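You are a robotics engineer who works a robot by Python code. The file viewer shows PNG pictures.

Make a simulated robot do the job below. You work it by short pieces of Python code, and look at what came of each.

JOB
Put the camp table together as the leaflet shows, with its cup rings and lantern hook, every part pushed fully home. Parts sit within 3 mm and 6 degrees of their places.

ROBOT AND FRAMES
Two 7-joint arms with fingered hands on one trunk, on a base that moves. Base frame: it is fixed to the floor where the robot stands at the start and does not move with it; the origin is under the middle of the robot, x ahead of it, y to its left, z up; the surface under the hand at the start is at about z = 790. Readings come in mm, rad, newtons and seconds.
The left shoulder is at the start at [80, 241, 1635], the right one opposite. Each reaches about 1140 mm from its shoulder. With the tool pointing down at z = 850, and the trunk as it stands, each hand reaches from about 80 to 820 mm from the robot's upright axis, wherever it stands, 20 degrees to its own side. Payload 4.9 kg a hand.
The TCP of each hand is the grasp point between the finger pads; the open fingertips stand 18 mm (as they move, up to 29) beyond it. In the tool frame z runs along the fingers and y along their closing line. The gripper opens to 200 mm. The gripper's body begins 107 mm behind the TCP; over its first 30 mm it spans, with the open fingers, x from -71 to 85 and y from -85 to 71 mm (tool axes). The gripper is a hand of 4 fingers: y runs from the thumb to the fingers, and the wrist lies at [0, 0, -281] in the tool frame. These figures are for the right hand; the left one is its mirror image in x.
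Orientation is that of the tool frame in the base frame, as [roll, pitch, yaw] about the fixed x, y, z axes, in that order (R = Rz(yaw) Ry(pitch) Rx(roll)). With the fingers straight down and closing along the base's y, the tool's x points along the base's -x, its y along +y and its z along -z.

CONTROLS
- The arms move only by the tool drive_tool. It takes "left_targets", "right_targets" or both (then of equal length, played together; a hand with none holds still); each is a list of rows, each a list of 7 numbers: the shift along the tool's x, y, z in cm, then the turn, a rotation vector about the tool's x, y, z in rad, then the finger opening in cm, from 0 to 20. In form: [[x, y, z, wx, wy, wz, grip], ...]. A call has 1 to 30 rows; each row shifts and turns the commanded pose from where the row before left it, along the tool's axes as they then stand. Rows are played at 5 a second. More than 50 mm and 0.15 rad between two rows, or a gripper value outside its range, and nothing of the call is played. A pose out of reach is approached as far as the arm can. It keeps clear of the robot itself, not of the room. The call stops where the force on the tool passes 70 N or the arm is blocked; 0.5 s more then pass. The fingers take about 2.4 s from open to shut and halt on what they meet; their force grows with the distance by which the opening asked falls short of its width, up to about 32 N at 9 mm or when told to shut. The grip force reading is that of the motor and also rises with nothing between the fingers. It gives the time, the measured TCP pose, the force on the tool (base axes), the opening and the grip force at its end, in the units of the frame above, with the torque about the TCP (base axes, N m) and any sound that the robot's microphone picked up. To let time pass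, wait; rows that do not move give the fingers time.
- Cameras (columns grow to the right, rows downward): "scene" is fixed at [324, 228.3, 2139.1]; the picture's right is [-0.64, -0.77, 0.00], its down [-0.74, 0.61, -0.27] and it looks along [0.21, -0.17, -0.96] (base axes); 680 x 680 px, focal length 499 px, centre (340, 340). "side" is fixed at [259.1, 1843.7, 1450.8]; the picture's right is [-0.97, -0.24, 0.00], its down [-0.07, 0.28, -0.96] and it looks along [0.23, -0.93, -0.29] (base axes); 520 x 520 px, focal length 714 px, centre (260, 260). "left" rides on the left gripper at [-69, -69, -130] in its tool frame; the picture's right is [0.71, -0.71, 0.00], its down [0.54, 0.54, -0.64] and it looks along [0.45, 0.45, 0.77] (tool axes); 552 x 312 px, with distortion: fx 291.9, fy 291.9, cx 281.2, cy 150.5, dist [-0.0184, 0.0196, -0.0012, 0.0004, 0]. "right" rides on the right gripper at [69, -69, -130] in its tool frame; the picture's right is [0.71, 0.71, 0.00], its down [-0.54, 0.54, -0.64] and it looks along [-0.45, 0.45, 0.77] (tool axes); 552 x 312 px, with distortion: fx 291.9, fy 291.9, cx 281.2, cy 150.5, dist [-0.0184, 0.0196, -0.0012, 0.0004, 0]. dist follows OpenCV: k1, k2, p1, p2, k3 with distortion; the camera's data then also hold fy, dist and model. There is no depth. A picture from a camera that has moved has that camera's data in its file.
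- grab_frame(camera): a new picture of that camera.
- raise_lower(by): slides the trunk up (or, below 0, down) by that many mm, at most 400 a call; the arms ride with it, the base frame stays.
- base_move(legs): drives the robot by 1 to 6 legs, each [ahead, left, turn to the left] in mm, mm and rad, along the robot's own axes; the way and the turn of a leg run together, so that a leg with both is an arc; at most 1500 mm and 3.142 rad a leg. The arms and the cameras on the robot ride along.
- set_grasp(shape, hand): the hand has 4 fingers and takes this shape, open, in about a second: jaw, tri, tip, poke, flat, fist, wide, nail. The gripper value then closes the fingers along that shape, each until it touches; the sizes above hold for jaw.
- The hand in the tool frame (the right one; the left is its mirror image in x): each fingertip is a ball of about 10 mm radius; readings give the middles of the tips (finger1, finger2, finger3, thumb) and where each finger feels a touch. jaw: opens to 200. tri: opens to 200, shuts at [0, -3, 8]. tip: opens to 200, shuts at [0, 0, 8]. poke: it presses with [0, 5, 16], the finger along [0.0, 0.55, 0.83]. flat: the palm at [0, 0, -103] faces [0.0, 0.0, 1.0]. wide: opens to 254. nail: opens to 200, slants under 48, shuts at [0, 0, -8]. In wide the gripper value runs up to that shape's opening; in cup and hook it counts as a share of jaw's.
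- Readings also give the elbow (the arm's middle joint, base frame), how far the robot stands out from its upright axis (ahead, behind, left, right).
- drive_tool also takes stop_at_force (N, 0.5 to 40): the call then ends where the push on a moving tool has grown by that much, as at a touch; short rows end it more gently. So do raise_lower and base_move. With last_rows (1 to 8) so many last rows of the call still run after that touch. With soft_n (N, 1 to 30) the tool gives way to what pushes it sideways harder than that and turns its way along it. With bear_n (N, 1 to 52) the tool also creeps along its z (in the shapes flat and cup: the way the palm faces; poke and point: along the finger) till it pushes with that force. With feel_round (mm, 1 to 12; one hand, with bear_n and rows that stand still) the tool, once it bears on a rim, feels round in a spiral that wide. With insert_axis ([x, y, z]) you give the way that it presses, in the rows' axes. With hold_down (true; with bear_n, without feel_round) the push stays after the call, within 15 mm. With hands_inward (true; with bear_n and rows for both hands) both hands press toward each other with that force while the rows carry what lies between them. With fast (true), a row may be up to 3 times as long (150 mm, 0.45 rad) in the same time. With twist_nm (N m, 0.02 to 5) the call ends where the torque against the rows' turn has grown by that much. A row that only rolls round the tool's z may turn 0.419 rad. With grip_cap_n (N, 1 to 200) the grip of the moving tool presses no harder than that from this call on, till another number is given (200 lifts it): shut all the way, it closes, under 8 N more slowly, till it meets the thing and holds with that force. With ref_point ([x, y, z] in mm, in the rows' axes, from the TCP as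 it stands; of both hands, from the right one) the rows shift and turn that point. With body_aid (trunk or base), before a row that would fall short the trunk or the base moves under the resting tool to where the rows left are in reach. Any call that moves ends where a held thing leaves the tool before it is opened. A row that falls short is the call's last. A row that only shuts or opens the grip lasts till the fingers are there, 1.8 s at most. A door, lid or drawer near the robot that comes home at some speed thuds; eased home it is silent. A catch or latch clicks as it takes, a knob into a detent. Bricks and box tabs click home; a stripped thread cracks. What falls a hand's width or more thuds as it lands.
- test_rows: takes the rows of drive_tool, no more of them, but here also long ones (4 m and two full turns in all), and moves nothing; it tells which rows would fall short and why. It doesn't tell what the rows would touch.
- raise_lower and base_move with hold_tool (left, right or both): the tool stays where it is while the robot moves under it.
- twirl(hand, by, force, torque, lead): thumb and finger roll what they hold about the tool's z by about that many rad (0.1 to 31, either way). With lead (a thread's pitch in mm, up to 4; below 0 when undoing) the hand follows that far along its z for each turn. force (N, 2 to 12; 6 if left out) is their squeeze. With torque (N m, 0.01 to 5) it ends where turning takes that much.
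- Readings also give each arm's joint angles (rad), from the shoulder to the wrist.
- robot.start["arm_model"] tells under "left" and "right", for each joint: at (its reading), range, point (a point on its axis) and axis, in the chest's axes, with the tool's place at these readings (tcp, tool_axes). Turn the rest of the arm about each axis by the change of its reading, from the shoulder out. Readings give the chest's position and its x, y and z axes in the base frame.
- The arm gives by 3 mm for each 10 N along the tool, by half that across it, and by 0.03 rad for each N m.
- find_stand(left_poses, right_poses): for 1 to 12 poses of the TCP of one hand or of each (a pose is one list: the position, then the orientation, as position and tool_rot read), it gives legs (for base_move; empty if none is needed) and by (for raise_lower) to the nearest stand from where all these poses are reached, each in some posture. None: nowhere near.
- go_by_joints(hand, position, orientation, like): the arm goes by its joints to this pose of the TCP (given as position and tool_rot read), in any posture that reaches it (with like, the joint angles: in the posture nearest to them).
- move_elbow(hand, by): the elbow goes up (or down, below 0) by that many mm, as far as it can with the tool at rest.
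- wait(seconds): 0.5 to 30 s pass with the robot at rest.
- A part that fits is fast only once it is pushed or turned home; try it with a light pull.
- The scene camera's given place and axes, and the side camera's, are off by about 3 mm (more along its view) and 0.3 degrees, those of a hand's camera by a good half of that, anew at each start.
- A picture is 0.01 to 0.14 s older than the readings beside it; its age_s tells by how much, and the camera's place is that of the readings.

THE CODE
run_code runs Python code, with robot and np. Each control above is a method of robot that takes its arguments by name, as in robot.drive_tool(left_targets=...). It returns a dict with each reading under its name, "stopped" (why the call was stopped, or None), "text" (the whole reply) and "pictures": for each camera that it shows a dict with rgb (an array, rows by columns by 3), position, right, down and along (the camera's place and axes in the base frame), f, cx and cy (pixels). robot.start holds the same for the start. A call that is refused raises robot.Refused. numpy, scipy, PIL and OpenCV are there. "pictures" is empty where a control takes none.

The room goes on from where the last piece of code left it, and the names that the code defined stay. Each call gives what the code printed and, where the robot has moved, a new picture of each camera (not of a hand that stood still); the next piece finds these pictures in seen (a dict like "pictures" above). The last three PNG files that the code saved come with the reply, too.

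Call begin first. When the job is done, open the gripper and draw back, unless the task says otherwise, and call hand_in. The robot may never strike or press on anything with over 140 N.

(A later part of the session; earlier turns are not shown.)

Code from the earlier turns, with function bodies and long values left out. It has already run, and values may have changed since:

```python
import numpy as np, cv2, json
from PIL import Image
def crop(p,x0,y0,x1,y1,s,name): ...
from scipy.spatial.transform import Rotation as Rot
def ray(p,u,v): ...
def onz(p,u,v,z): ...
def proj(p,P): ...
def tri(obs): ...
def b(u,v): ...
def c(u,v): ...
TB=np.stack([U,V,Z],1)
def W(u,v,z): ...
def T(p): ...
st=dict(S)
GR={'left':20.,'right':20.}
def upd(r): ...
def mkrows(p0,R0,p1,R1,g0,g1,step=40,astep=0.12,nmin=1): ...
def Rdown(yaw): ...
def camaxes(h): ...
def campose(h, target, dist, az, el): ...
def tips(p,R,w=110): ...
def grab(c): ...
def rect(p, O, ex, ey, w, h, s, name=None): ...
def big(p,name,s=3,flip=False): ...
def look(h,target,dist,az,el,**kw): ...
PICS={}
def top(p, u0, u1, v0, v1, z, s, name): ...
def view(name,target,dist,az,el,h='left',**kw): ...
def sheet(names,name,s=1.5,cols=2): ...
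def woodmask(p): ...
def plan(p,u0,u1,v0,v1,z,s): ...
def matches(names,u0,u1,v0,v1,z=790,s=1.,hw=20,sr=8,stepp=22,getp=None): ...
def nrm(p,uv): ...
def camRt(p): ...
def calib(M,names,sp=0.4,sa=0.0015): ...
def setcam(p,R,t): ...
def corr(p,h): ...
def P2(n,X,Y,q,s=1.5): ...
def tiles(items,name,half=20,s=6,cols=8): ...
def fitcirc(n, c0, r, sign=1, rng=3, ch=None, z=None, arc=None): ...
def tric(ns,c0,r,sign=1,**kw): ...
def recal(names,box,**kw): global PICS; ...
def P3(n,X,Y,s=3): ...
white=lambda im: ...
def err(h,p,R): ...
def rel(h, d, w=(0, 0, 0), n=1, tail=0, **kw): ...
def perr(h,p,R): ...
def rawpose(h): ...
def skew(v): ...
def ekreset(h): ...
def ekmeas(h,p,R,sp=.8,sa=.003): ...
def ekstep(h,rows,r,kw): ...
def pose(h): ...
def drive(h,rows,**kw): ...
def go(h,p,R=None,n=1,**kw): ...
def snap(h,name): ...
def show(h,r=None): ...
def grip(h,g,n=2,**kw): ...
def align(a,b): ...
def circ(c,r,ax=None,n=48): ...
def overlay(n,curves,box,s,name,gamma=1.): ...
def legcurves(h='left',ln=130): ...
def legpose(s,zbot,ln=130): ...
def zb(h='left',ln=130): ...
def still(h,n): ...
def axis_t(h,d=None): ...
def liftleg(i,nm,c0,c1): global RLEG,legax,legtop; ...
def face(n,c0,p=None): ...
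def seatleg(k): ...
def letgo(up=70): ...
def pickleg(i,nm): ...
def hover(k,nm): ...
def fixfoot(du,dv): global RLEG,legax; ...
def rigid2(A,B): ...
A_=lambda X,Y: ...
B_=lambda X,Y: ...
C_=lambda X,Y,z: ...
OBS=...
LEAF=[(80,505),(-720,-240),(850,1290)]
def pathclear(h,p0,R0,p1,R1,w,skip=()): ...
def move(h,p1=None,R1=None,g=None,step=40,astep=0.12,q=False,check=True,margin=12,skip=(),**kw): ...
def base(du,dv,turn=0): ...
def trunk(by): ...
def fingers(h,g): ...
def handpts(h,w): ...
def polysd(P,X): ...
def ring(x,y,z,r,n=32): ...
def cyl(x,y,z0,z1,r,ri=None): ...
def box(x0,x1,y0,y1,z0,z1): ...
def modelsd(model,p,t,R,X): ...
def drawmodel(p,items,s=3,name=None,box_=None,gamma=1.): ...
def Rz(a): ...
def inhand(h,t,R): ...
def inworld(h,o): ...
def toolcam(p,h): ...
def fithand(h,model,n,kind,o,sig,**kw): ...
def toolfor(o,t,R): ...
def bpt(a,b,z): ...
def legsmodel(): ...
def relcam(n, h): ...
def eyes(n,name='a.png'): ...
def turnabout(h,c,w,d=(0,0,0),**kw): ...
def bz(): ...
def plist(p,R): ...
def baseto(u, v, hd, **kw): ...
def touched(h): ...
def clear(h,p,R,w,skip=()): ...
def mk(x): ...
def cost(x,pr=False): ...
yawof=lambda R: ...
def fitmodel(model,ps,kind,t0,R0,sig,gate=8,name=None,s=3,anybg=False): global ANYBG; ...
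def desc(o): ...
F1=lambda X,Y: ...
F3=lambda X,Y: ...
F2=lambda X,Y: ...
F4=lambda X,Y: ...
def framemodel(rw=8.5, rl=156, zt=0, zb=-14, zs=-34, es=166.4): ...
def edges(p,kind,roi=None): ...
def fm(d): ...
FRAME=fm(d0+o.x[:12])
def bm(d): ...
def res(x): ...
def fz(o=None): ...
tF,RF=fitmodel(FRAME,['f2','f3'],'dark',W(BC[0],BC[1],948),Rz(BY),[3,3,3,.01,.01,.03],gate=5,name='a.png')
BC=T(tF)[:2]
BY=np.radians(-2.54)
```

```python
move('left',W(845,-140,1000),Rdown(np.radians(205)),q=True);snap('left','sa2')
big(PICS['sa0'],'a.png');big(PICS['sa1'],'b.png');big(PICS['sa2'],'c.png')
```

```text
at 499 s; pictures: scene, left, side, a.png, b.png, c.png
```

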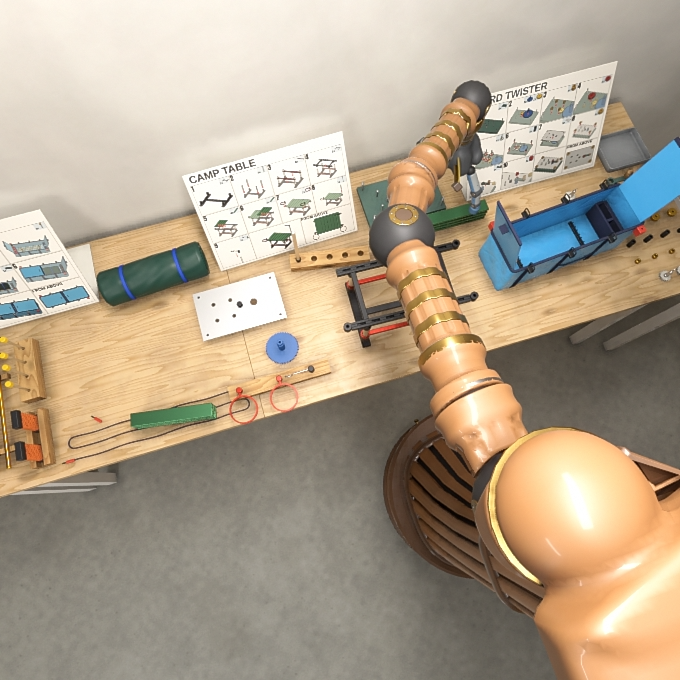

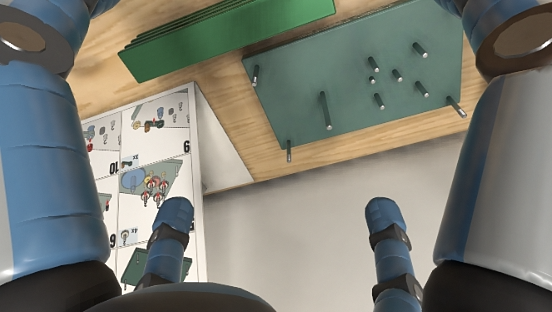

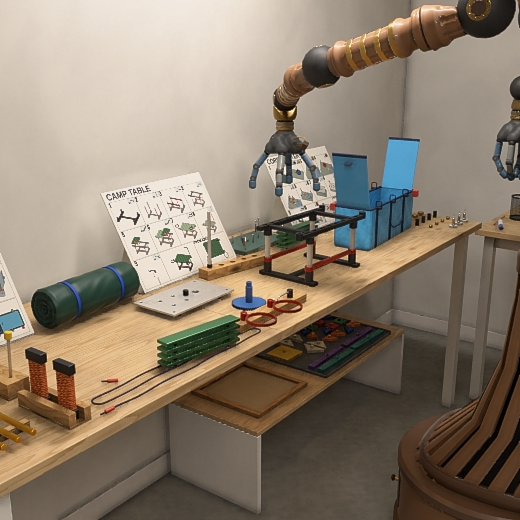

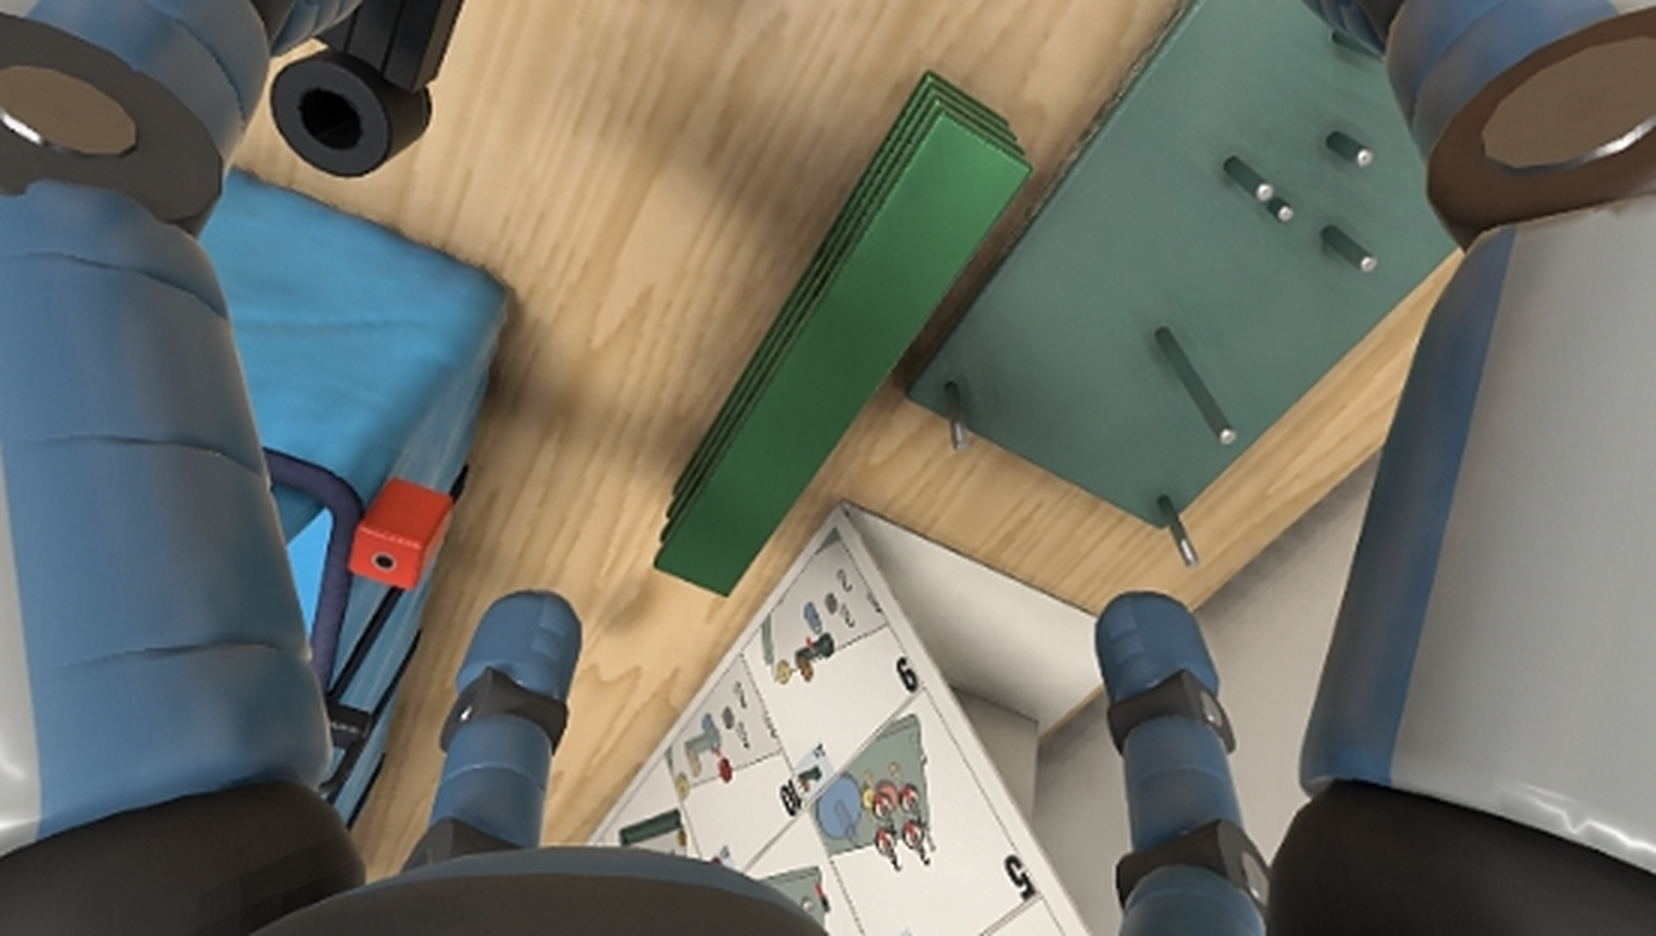

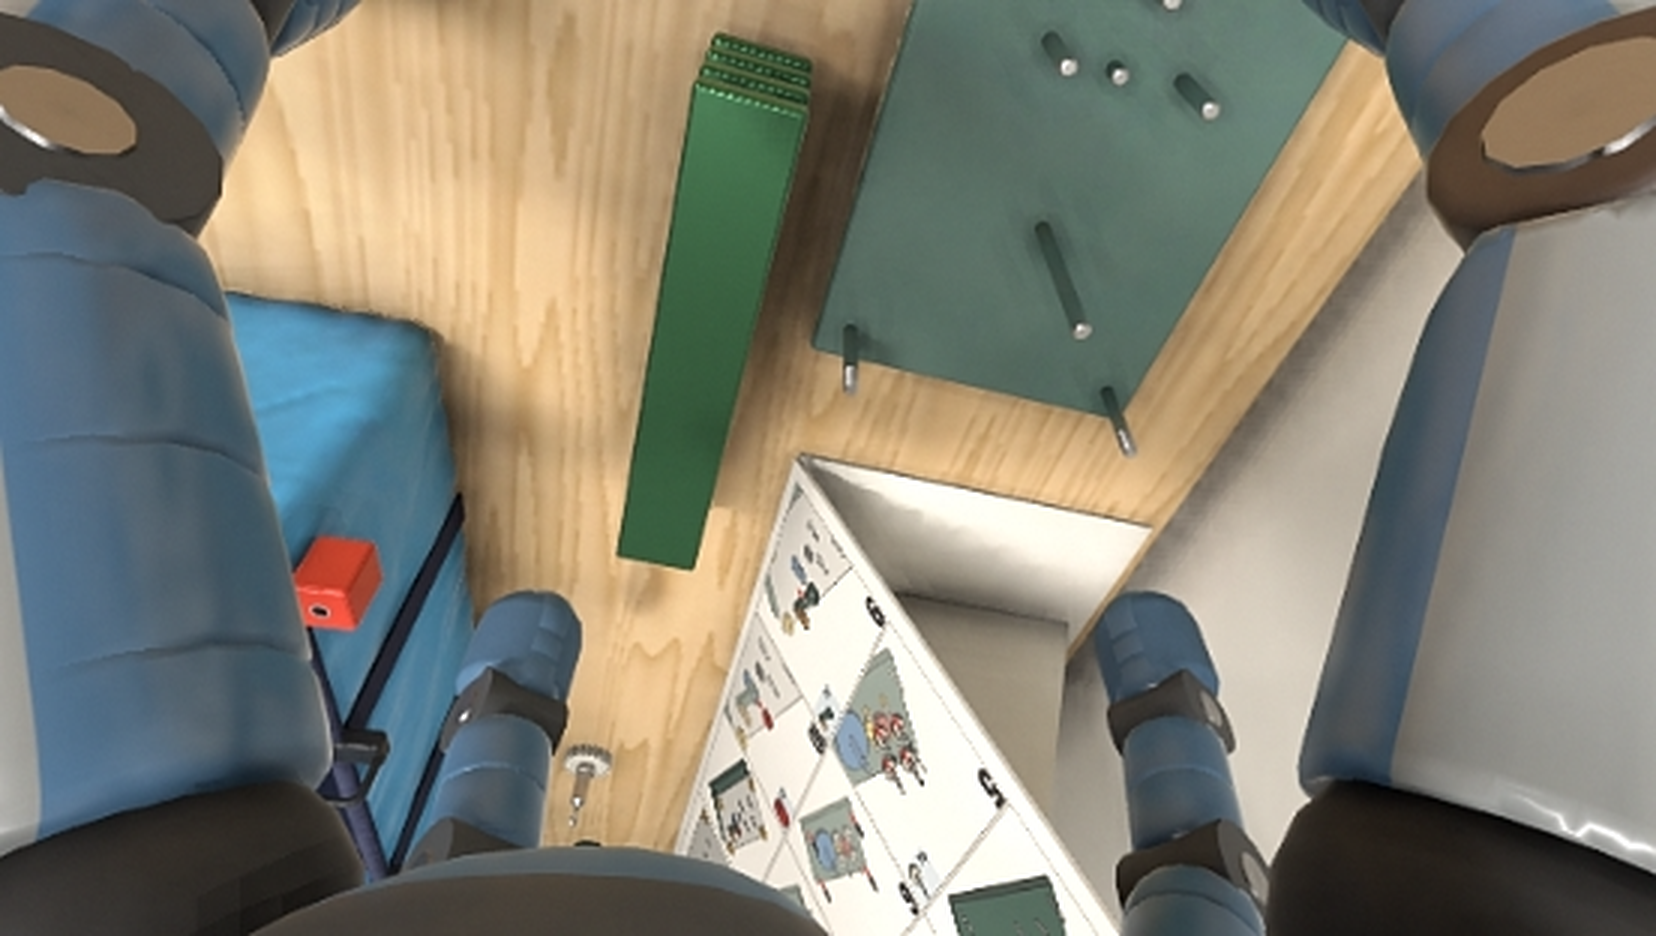

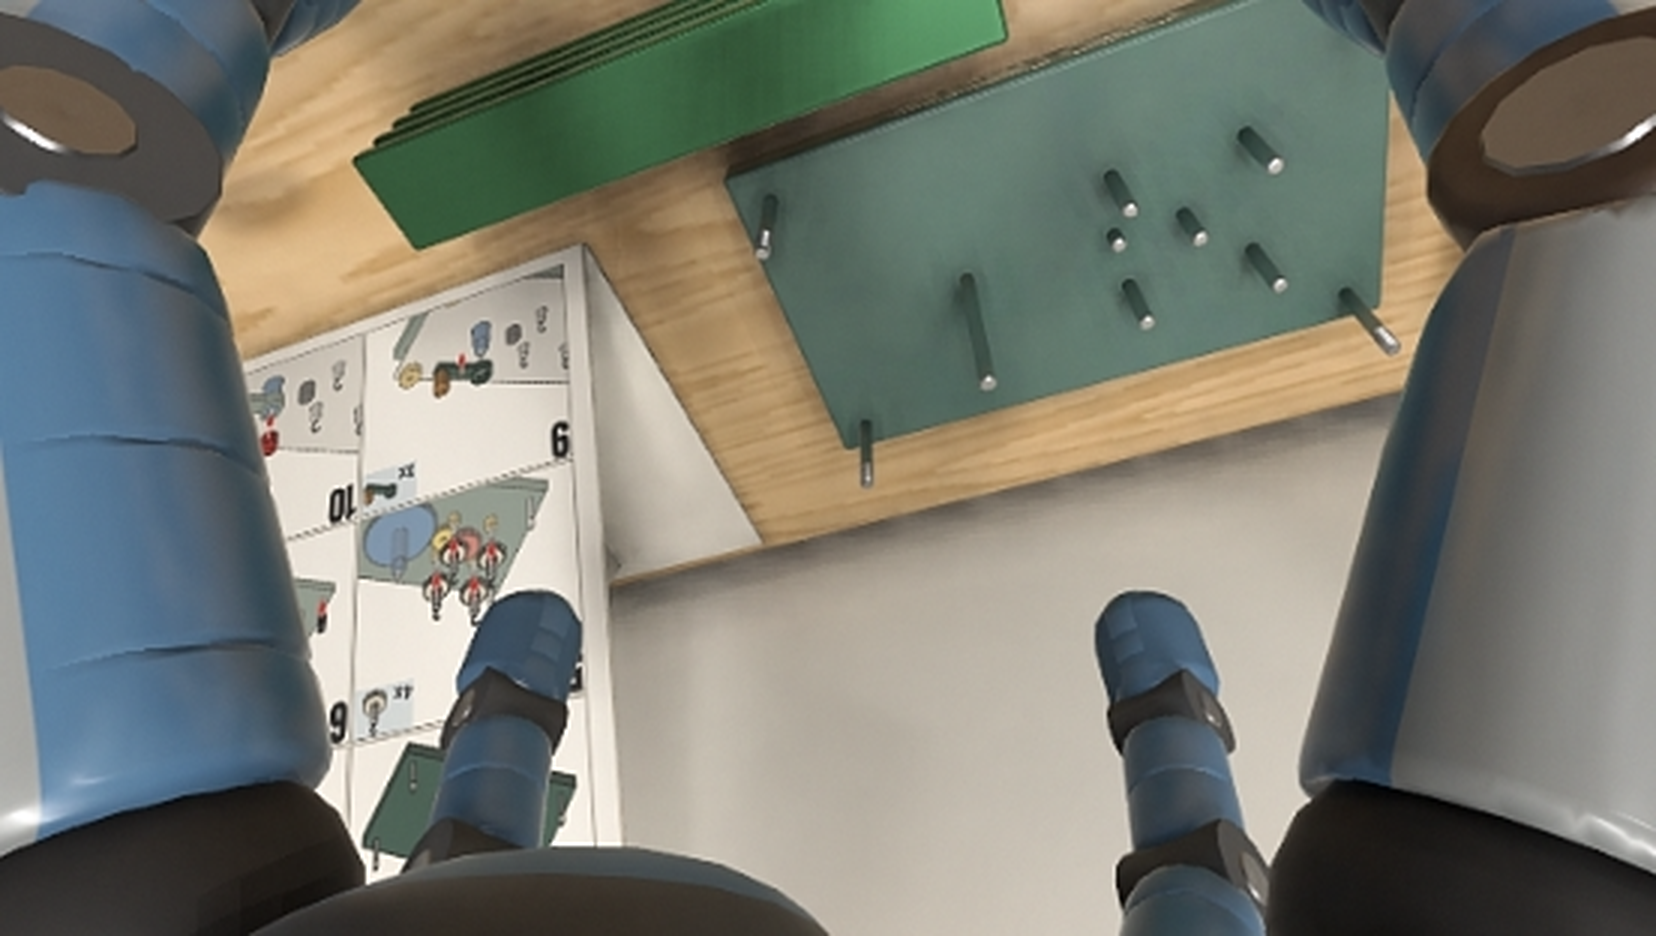

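```python
def tr(**kw):
    X,e=tri([P3(n,*q) for n,q in kw.items()]);return T(X),np.round(e,1)
print(tr(sa0=(941,107),sa1=(694,85)))
print(tr(sa0=(1031,170),sa1=(807,113),sa2=(1007,40)))
print(tr(sa0=(655,567),sa1=(618,557),sa2=(354,160)))
print(tr(sa0=(727,597),sa1=(695,570),sa2=(417,250)))
print('post',tr(sa0=(960,445),sa1=(851,389),sa2=(762,257)))
print('tall',tr(sa0=(1228,436),sa1=(1082,331),sa2=(988,383)))
print('red',tr(sa0=(384,561),sa1=(320,610)),tr(sa0=(414,590),sa1=(353,631)),tr(sa0=(451,496),sa1=(374,542)))
print('leaf',tr(sa0=(845,502),sa1=(801,455),sa2=(584,243)))
print('plate',tr(sa0=(908,397),sa1=(814,347),sa2=(726,180)))
print('boxbottom',T(onz(*P3('sa0',508,288),795)),T(onz(*P3('sa1',437,333),795)))
print(robot.start['text'][:3000])
```

```text
(array([804.33, -83.26, 858.8 ]), array([1.3, 1.3]))
(array([838.7 , -85.41, 853.17]), array([0.8, 0.4, 0.8]))
(array([ 802.97, -290.2 ,  856.18]), array([1. , 0.8, 0.3]))
(array([ 836.76, -293.5 ,  852.96]), array([0.8, 0.7, 0.1]))
post (array([ 879.05, -181.51,  850.93]), array([1.4, 0.7, 1.8]))
tall (array([ 936.95, -118.65,  881.85]), array([1.3, 0.6, 0.8]))
red (array([ 719.8 , -250.  ,  936.55]), array([0.6, 0.6])) (array([ 730.25, -254.87,  938.72]), array([0.9, 0.9])) (array([ 727.37, -241.07,  912.37]), array([0.9, 0.9]))
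leaf (array([ 876.64, -265.77,  793.15]), array([1.3, 0.5, 1. ]))
plate (array([ 866.05, -194.08,  808.24]), array([0.9, 0.4, 0.5]))
boxbottom [ 705.49 -236.6   795.  ] [ 707.74 -238.77  795.  ]
time: 0.0
left_position: [656.5, 370.0, 1091.5]
left_tool_rot: [3.14, -0.002, 3.141]
left_ft_force: [-0.4, 0.1, 0.0]
left_torque: [0.02, 0.01, 0.01]
left_gripper_width: 199.7
left_finger_force: 0.1
left_shape: jaw
left_fingertips: [[-110.3, 0.2, 7.7], [-0.1, 109.8, 9.4], [110.1, -0.4, 7.8], [-0.1, -109.2, 7.3]]
left_joint angles: [0.003, 0.372, 0.284, 1.662, -0.112, -2.016, 1.253]
left_elbow: [277.6, 251.3, 1233.3]
right_position: [625.8, -605.1, 1058.4]
right_tool_rot: [3.14, 0.0, -3.141]
right_ft_force: [0.4, -0.5, 0.3]
right_torque: [0.01, -0.02, -0.02]
right_gripper_width: 200.0
right_finger_force: 0.1
right_shape: jaw
right_fingertips: [[108.9, -0.2, 7.7], [-0.2, 109.3, 8.0], [-109.7, -0.5, 7.5], [0.3, -109.7, 8.2]]
right_joint angles: [1.248, 0.731, -1.129, 1.391, 0.656, -1.716, -1.702]
right_elbow: [213.6, -525.6, 1310.9]
trunk travel left (down, up): [-653.0, 187.0]
robot x, y, heading: [-2.9, -0.7, -0.003]
stands out: [777.0, 300.0, 490.0, 726.0]
chest position: [5.7, -2.3, 1635.3]
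chest axes: [[1.0, 0.0, -0.004], [0.0, 1.0, 0.0013], [0.004, -0.0013, 1.0]]
at 499 s; pictures: none, as the robot has not moved
```

```python
move('left',W(760,60,1130),Rdown(np.radians(225)))
fingers('left',5.5);show('left');print(st['left_fingertips']);snap('left','j55')
upd(robot.set_grasp(shape='nail',hand='left'));GR['left']=20;print(st['left_fingertips'],st['left_gripper_width'])
for g in (4.6,3.4):
    GR['left']=g;drive('left',still('left',14));print(g,st['left_fingertips'],st['left_gripper_width']);snap('left','n%d'%(g*10))
upd(robot.set_grasp(shape='tri',hand='left'));GR['left']=20;print(st['left_fingertips'],st['left_gripper_width'])
GR['left']=3.4;drive('left',still('left',14));print(st['left_fingertips'],st['left_gripper_width']);snap('left','t34')
sheet(['j55','n46','n34','t34'],'a.png',1.8,2)
```

```text
left t 500.5 uvz [ 758.76   62.62 1130.4 ] est [ 759.44   61.06 1130.04] zax [0.002, -0.0, -1.0] yaw -135.0 F [-0.36  0.61 -0.1 ] M [0.02 0.02 0.01] w 190.9 gf 0.1  
left t 503.4 uvz [ 758.62   62.46 1130.  ] est [ 759.25   61.47 1130.03] zax [0.002, -0.0, -1.0] yaw -135.1 F [-0.05 -0.13 -0.6 ] M [ 0.   -0.01  0.01] w 54.7 gf 0.0  
     > left_mean force: [0.11, -0.01, -0.03]
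[[-36.4, -0.3, 7.7], [-0.4, 35.8, 8.0], [36.2, 0.3, 7.4], [0.0, -37.9, 7.7]]
[[-140.3, -0.1, -8.5], [0.2, 108.0, 8.1], [140.8, -0.3, -8.7], [0.2, -107.6, 9.4]] 190.9
4.6 [[-145.9, 0.1, -13.3], [0.0, 33.3, -8.2], [145.7, -0.2, -13.3], [-0.2, -33.4, -6.6]] 47.1
3.4 [[-145.9, 0.1, -13.3], [-0.3, 27.0, -8.2], [145.7, -0.2, -13.3], [-0.5, -27.1, -8.0]] 34.3
[[-111.5, -0.3, 8.0], [0.1, 108.0, 8.5], [110.8, 0.2, 8.2], [-0.6, -107.3, 9.0]] 194.9
[[-25.9, 0.2, 7.6], [0.2, 26.2, 8.8], [26.5, -0.7, 8.4], [-0.3, -27.3, 8.0]] 33.6
at 520 s; pictures: scene, left, side, a.png
```

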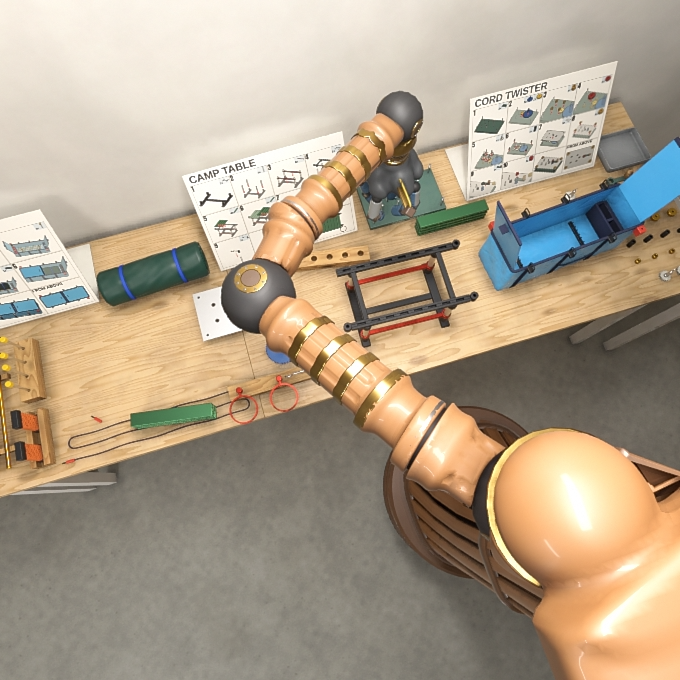

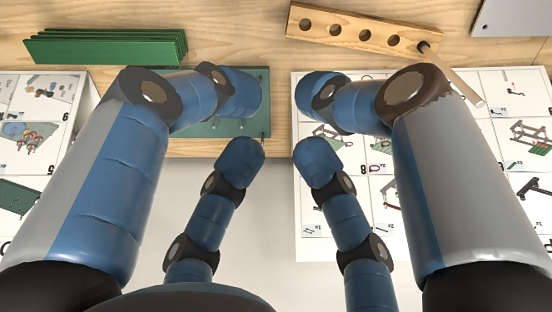

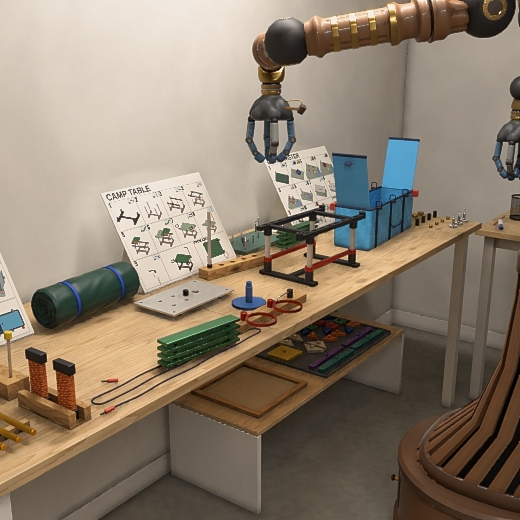

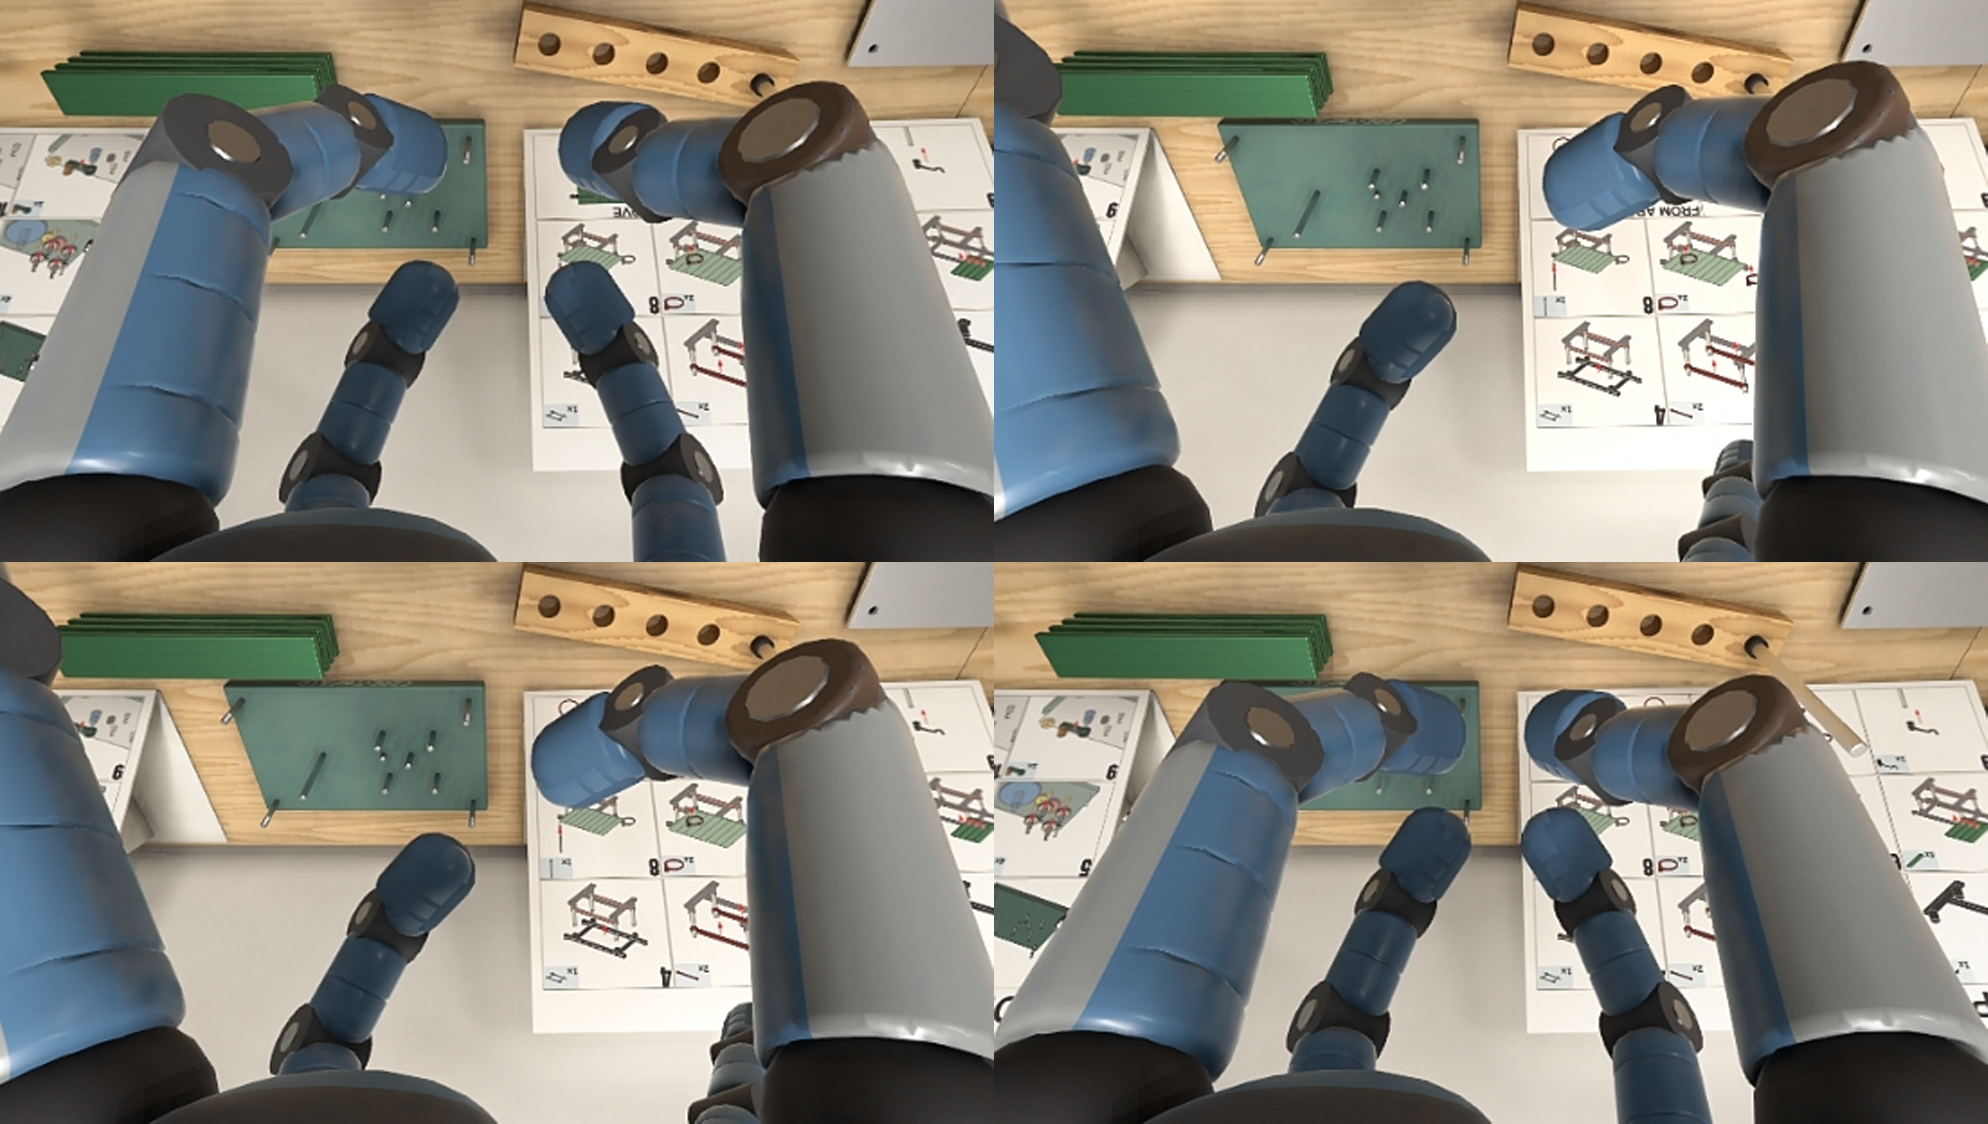

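```python
upd(robot.set_grasp(shape='jaw',hand='left'));GR['left']=20
fingers('left',7.5)
OBS['box']=((561,738),(-400,-235),958);OBS['box2']=((561,775),(-660,-400),958)
OBS['post']=((874,884),(-187,-176),855);OBS['tall']=((931,943),(-125,-112),886)
LEAF=[list(x) for x in LEAF];print(LEAF)
SL,SW,STH,STAB=104.,17.3,6.,10.
def slat(SL=SL,SW=SW,t=STH,L=STAB,z=0,tabs=True):
    m=[box(-SL,SL,-SW,SW,z-t,z)]
    if tabs: m+=[box(x-3,x+3,-10,10,z-t-L,z-t) for x in(-75,75)]
    return m
SLAT=slat()
def stack(n,pitch=16): return sum([slat(z=-i*pitch) for i in range(n)],[])
RA=Rz(np.radians(89.5))
tA,RA=fitmodel(stack(4),['sa0','sa1','sa2','f3','j55'],'green',W(820.7,-188,854),RA,[3,3,3,.005,.005,.03],gate=5,name=None)
print(T(tA),np.degrees(Rot.from_matrix(TB.T@RA).as_rotvec()))
ims=[drawmodel(n,[(stack(4),tA,RA)],5,None,b) for n,b in [('f3',(200,130,340,250)),('f2',(200,160,340,280))]]
Image.fromarray(np.hstack(ims)).save('a.png')
ims=[drawmodel(n,[],8,None,b) for n,b in [('f3',(210,140,320,240)),('f2',(210,175,320,275))]]
Image.fromarray(np.hstack(ims)).save('b.png')
drawmodel('sa0',[(stack(4),tA,RA)],5,'c.png',(190,10,370,210));
```

```text
[[80, 505], [-720, -240], [850, 1290]]
fit n 1622 rms 0.45 d [-0.65  0.48  0.81] deg [-1.09 -0.03 -0.01] sd [0.19 0.06 0.23 0.11 0.15 0.04]
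[ 820.21 -188.64  854.81] [-0.84 -0.88 89.49]
at 524 s; pictures: scene, left, side, a.png, b.png, c.png
```

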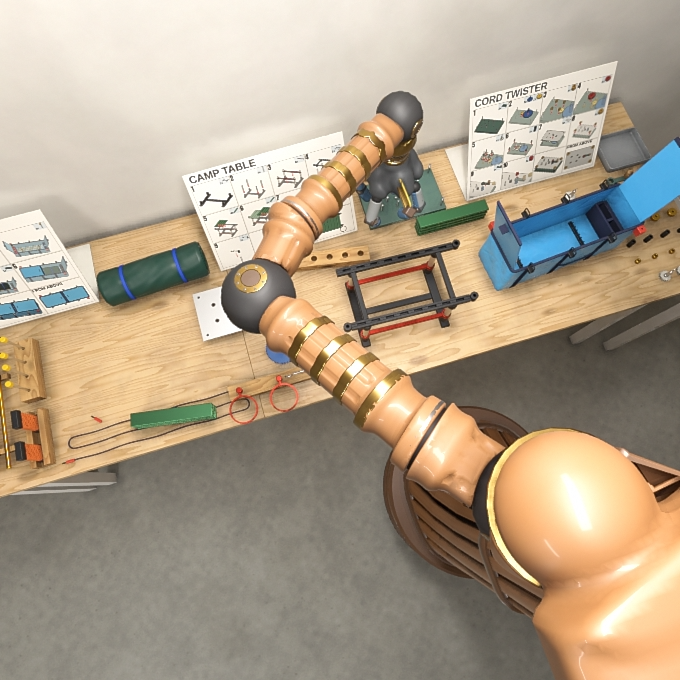

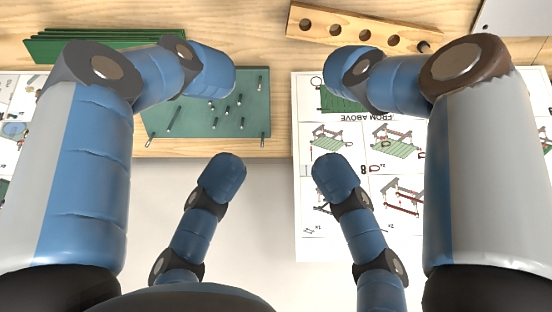

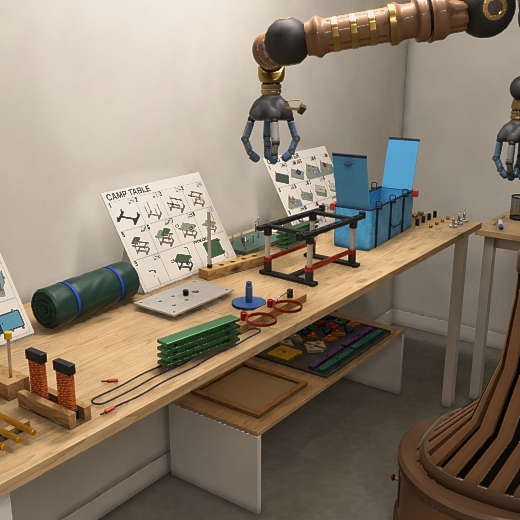

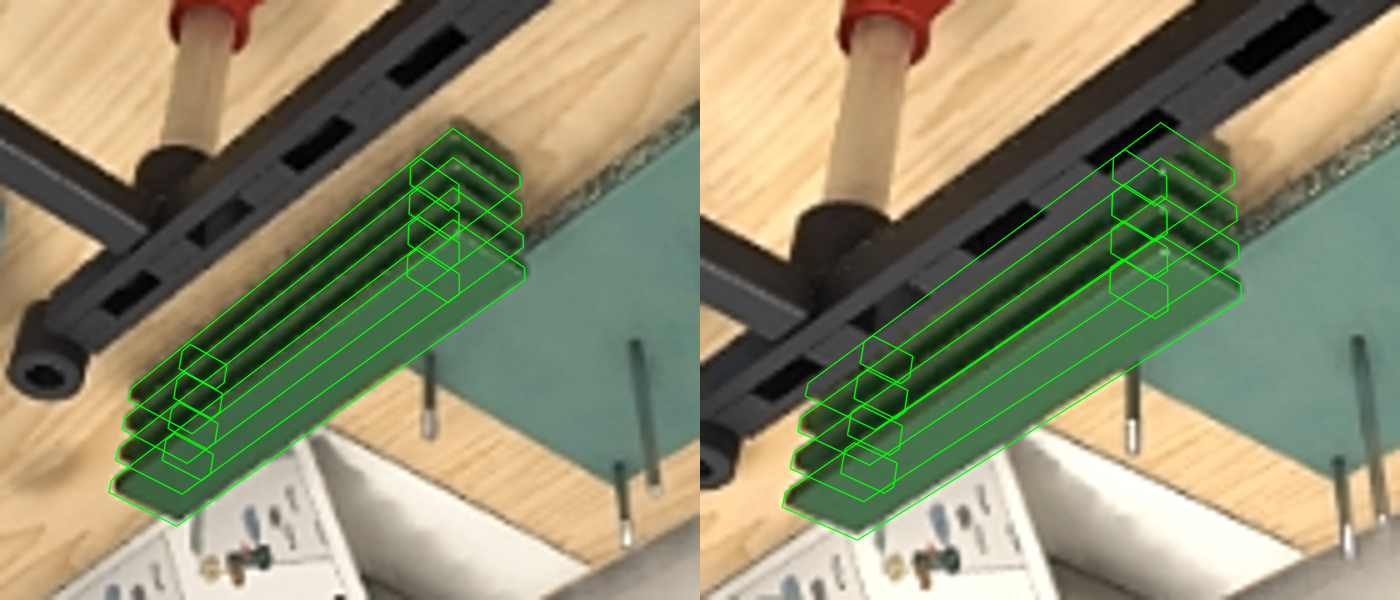

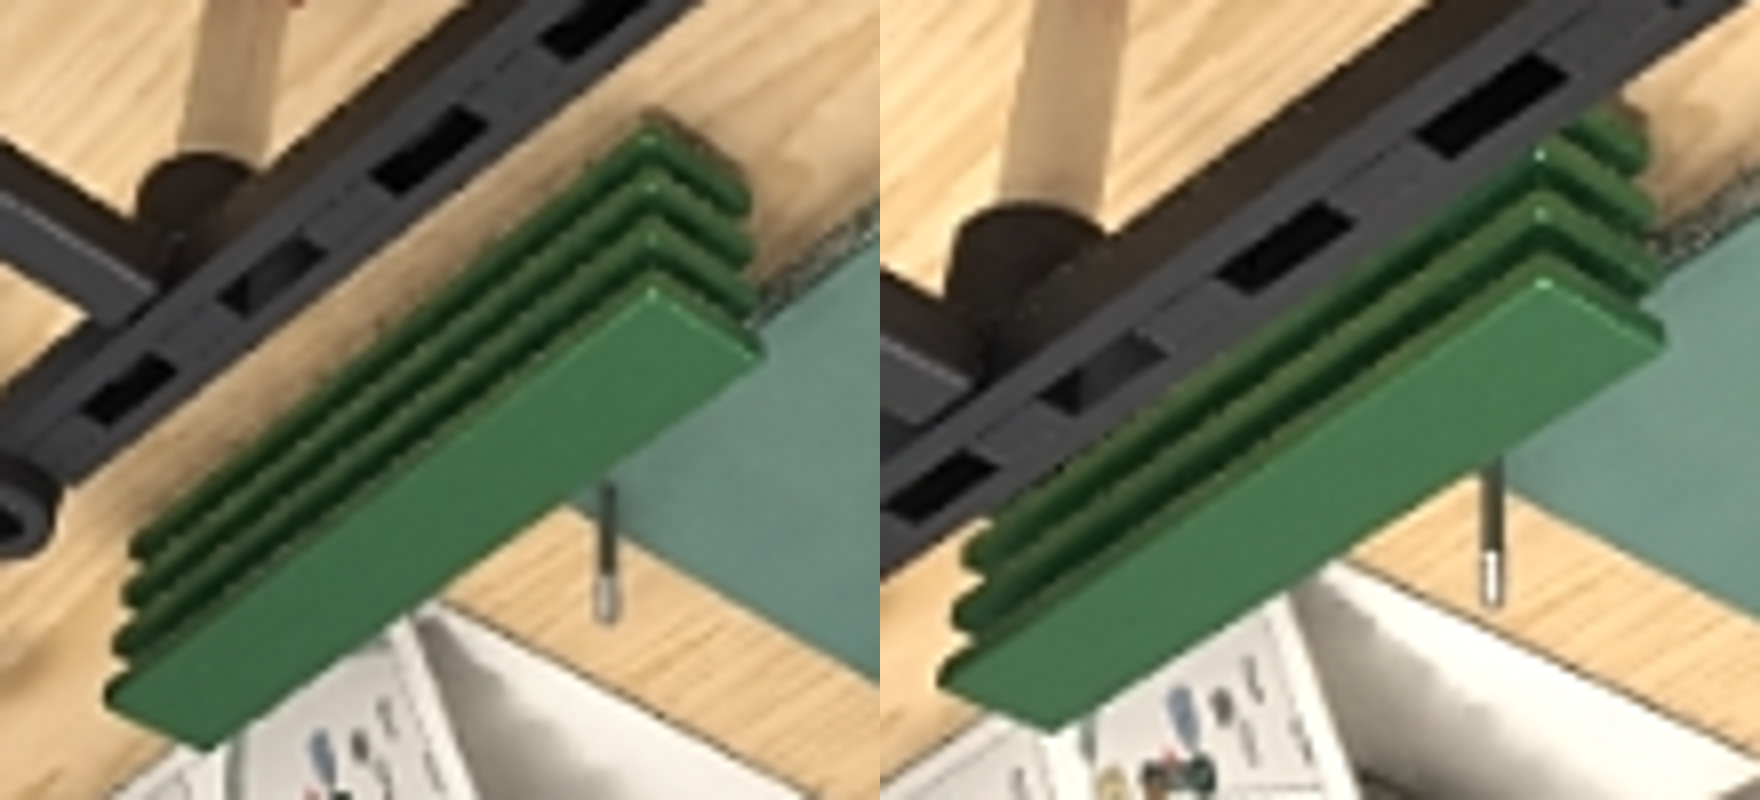

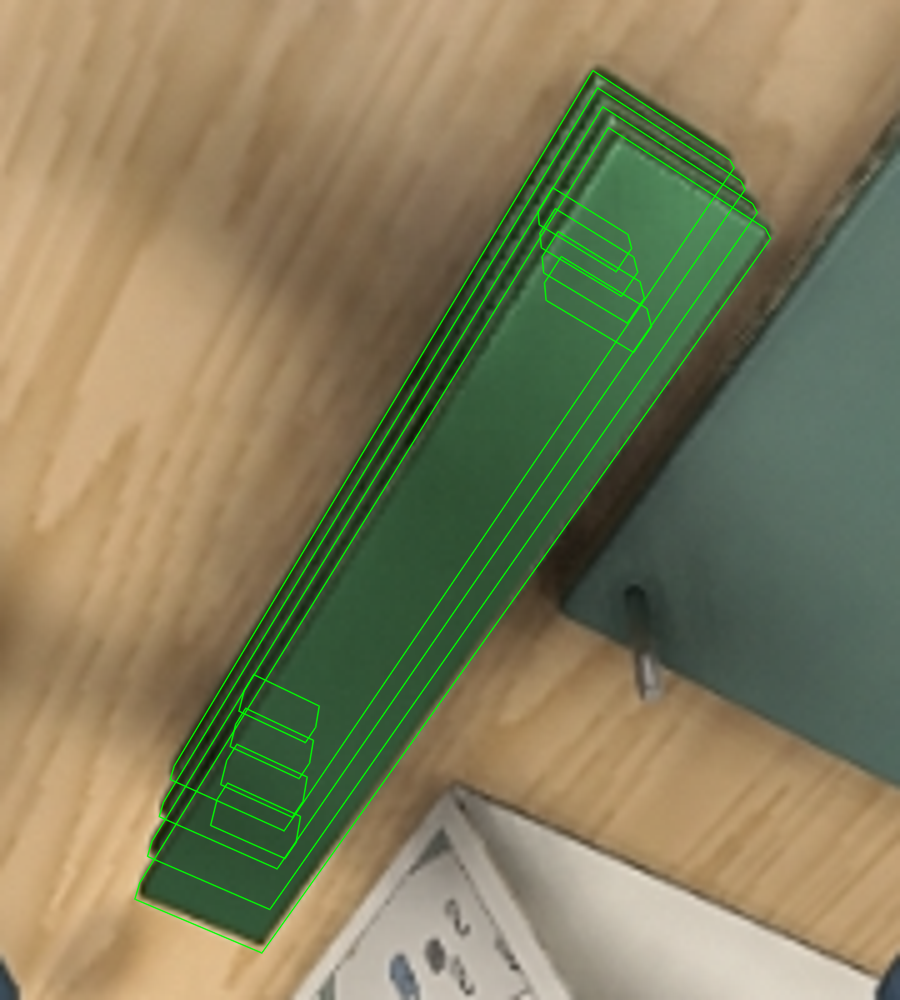

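```python
move('left',W(820,-60,1060),Rdown(np.radians(270)),q=True);snap('left','sa3')
move('left',W(830,-188,1020),Rdown(np.radians(315)),q=True);snap('left','sa4')
move('left',W(822,-205,950),Rdown(np.radians(315)),q=True);snap('left','sa5');show('left')
print(st['left_joint angles'])
sheet(['sa4','sa5'],'a.png',3,1)
```

```text
left t 529.0 uvz [ 821.92 -206.65  948.7 ] est [ 822.01 -205.52  949.56] zax [0.0, 0.0, -1.0] yaw -45.0 F [0.57 0.45 0.  ] M [ 0.03 -0.04  0.02] w 74.6 gf 0.0  
[-0.103, 1.183, -1.548, 0.723, 1.288, -1.295, 1.627]
at 529 s; pictures: scene, left, side, a.png
```

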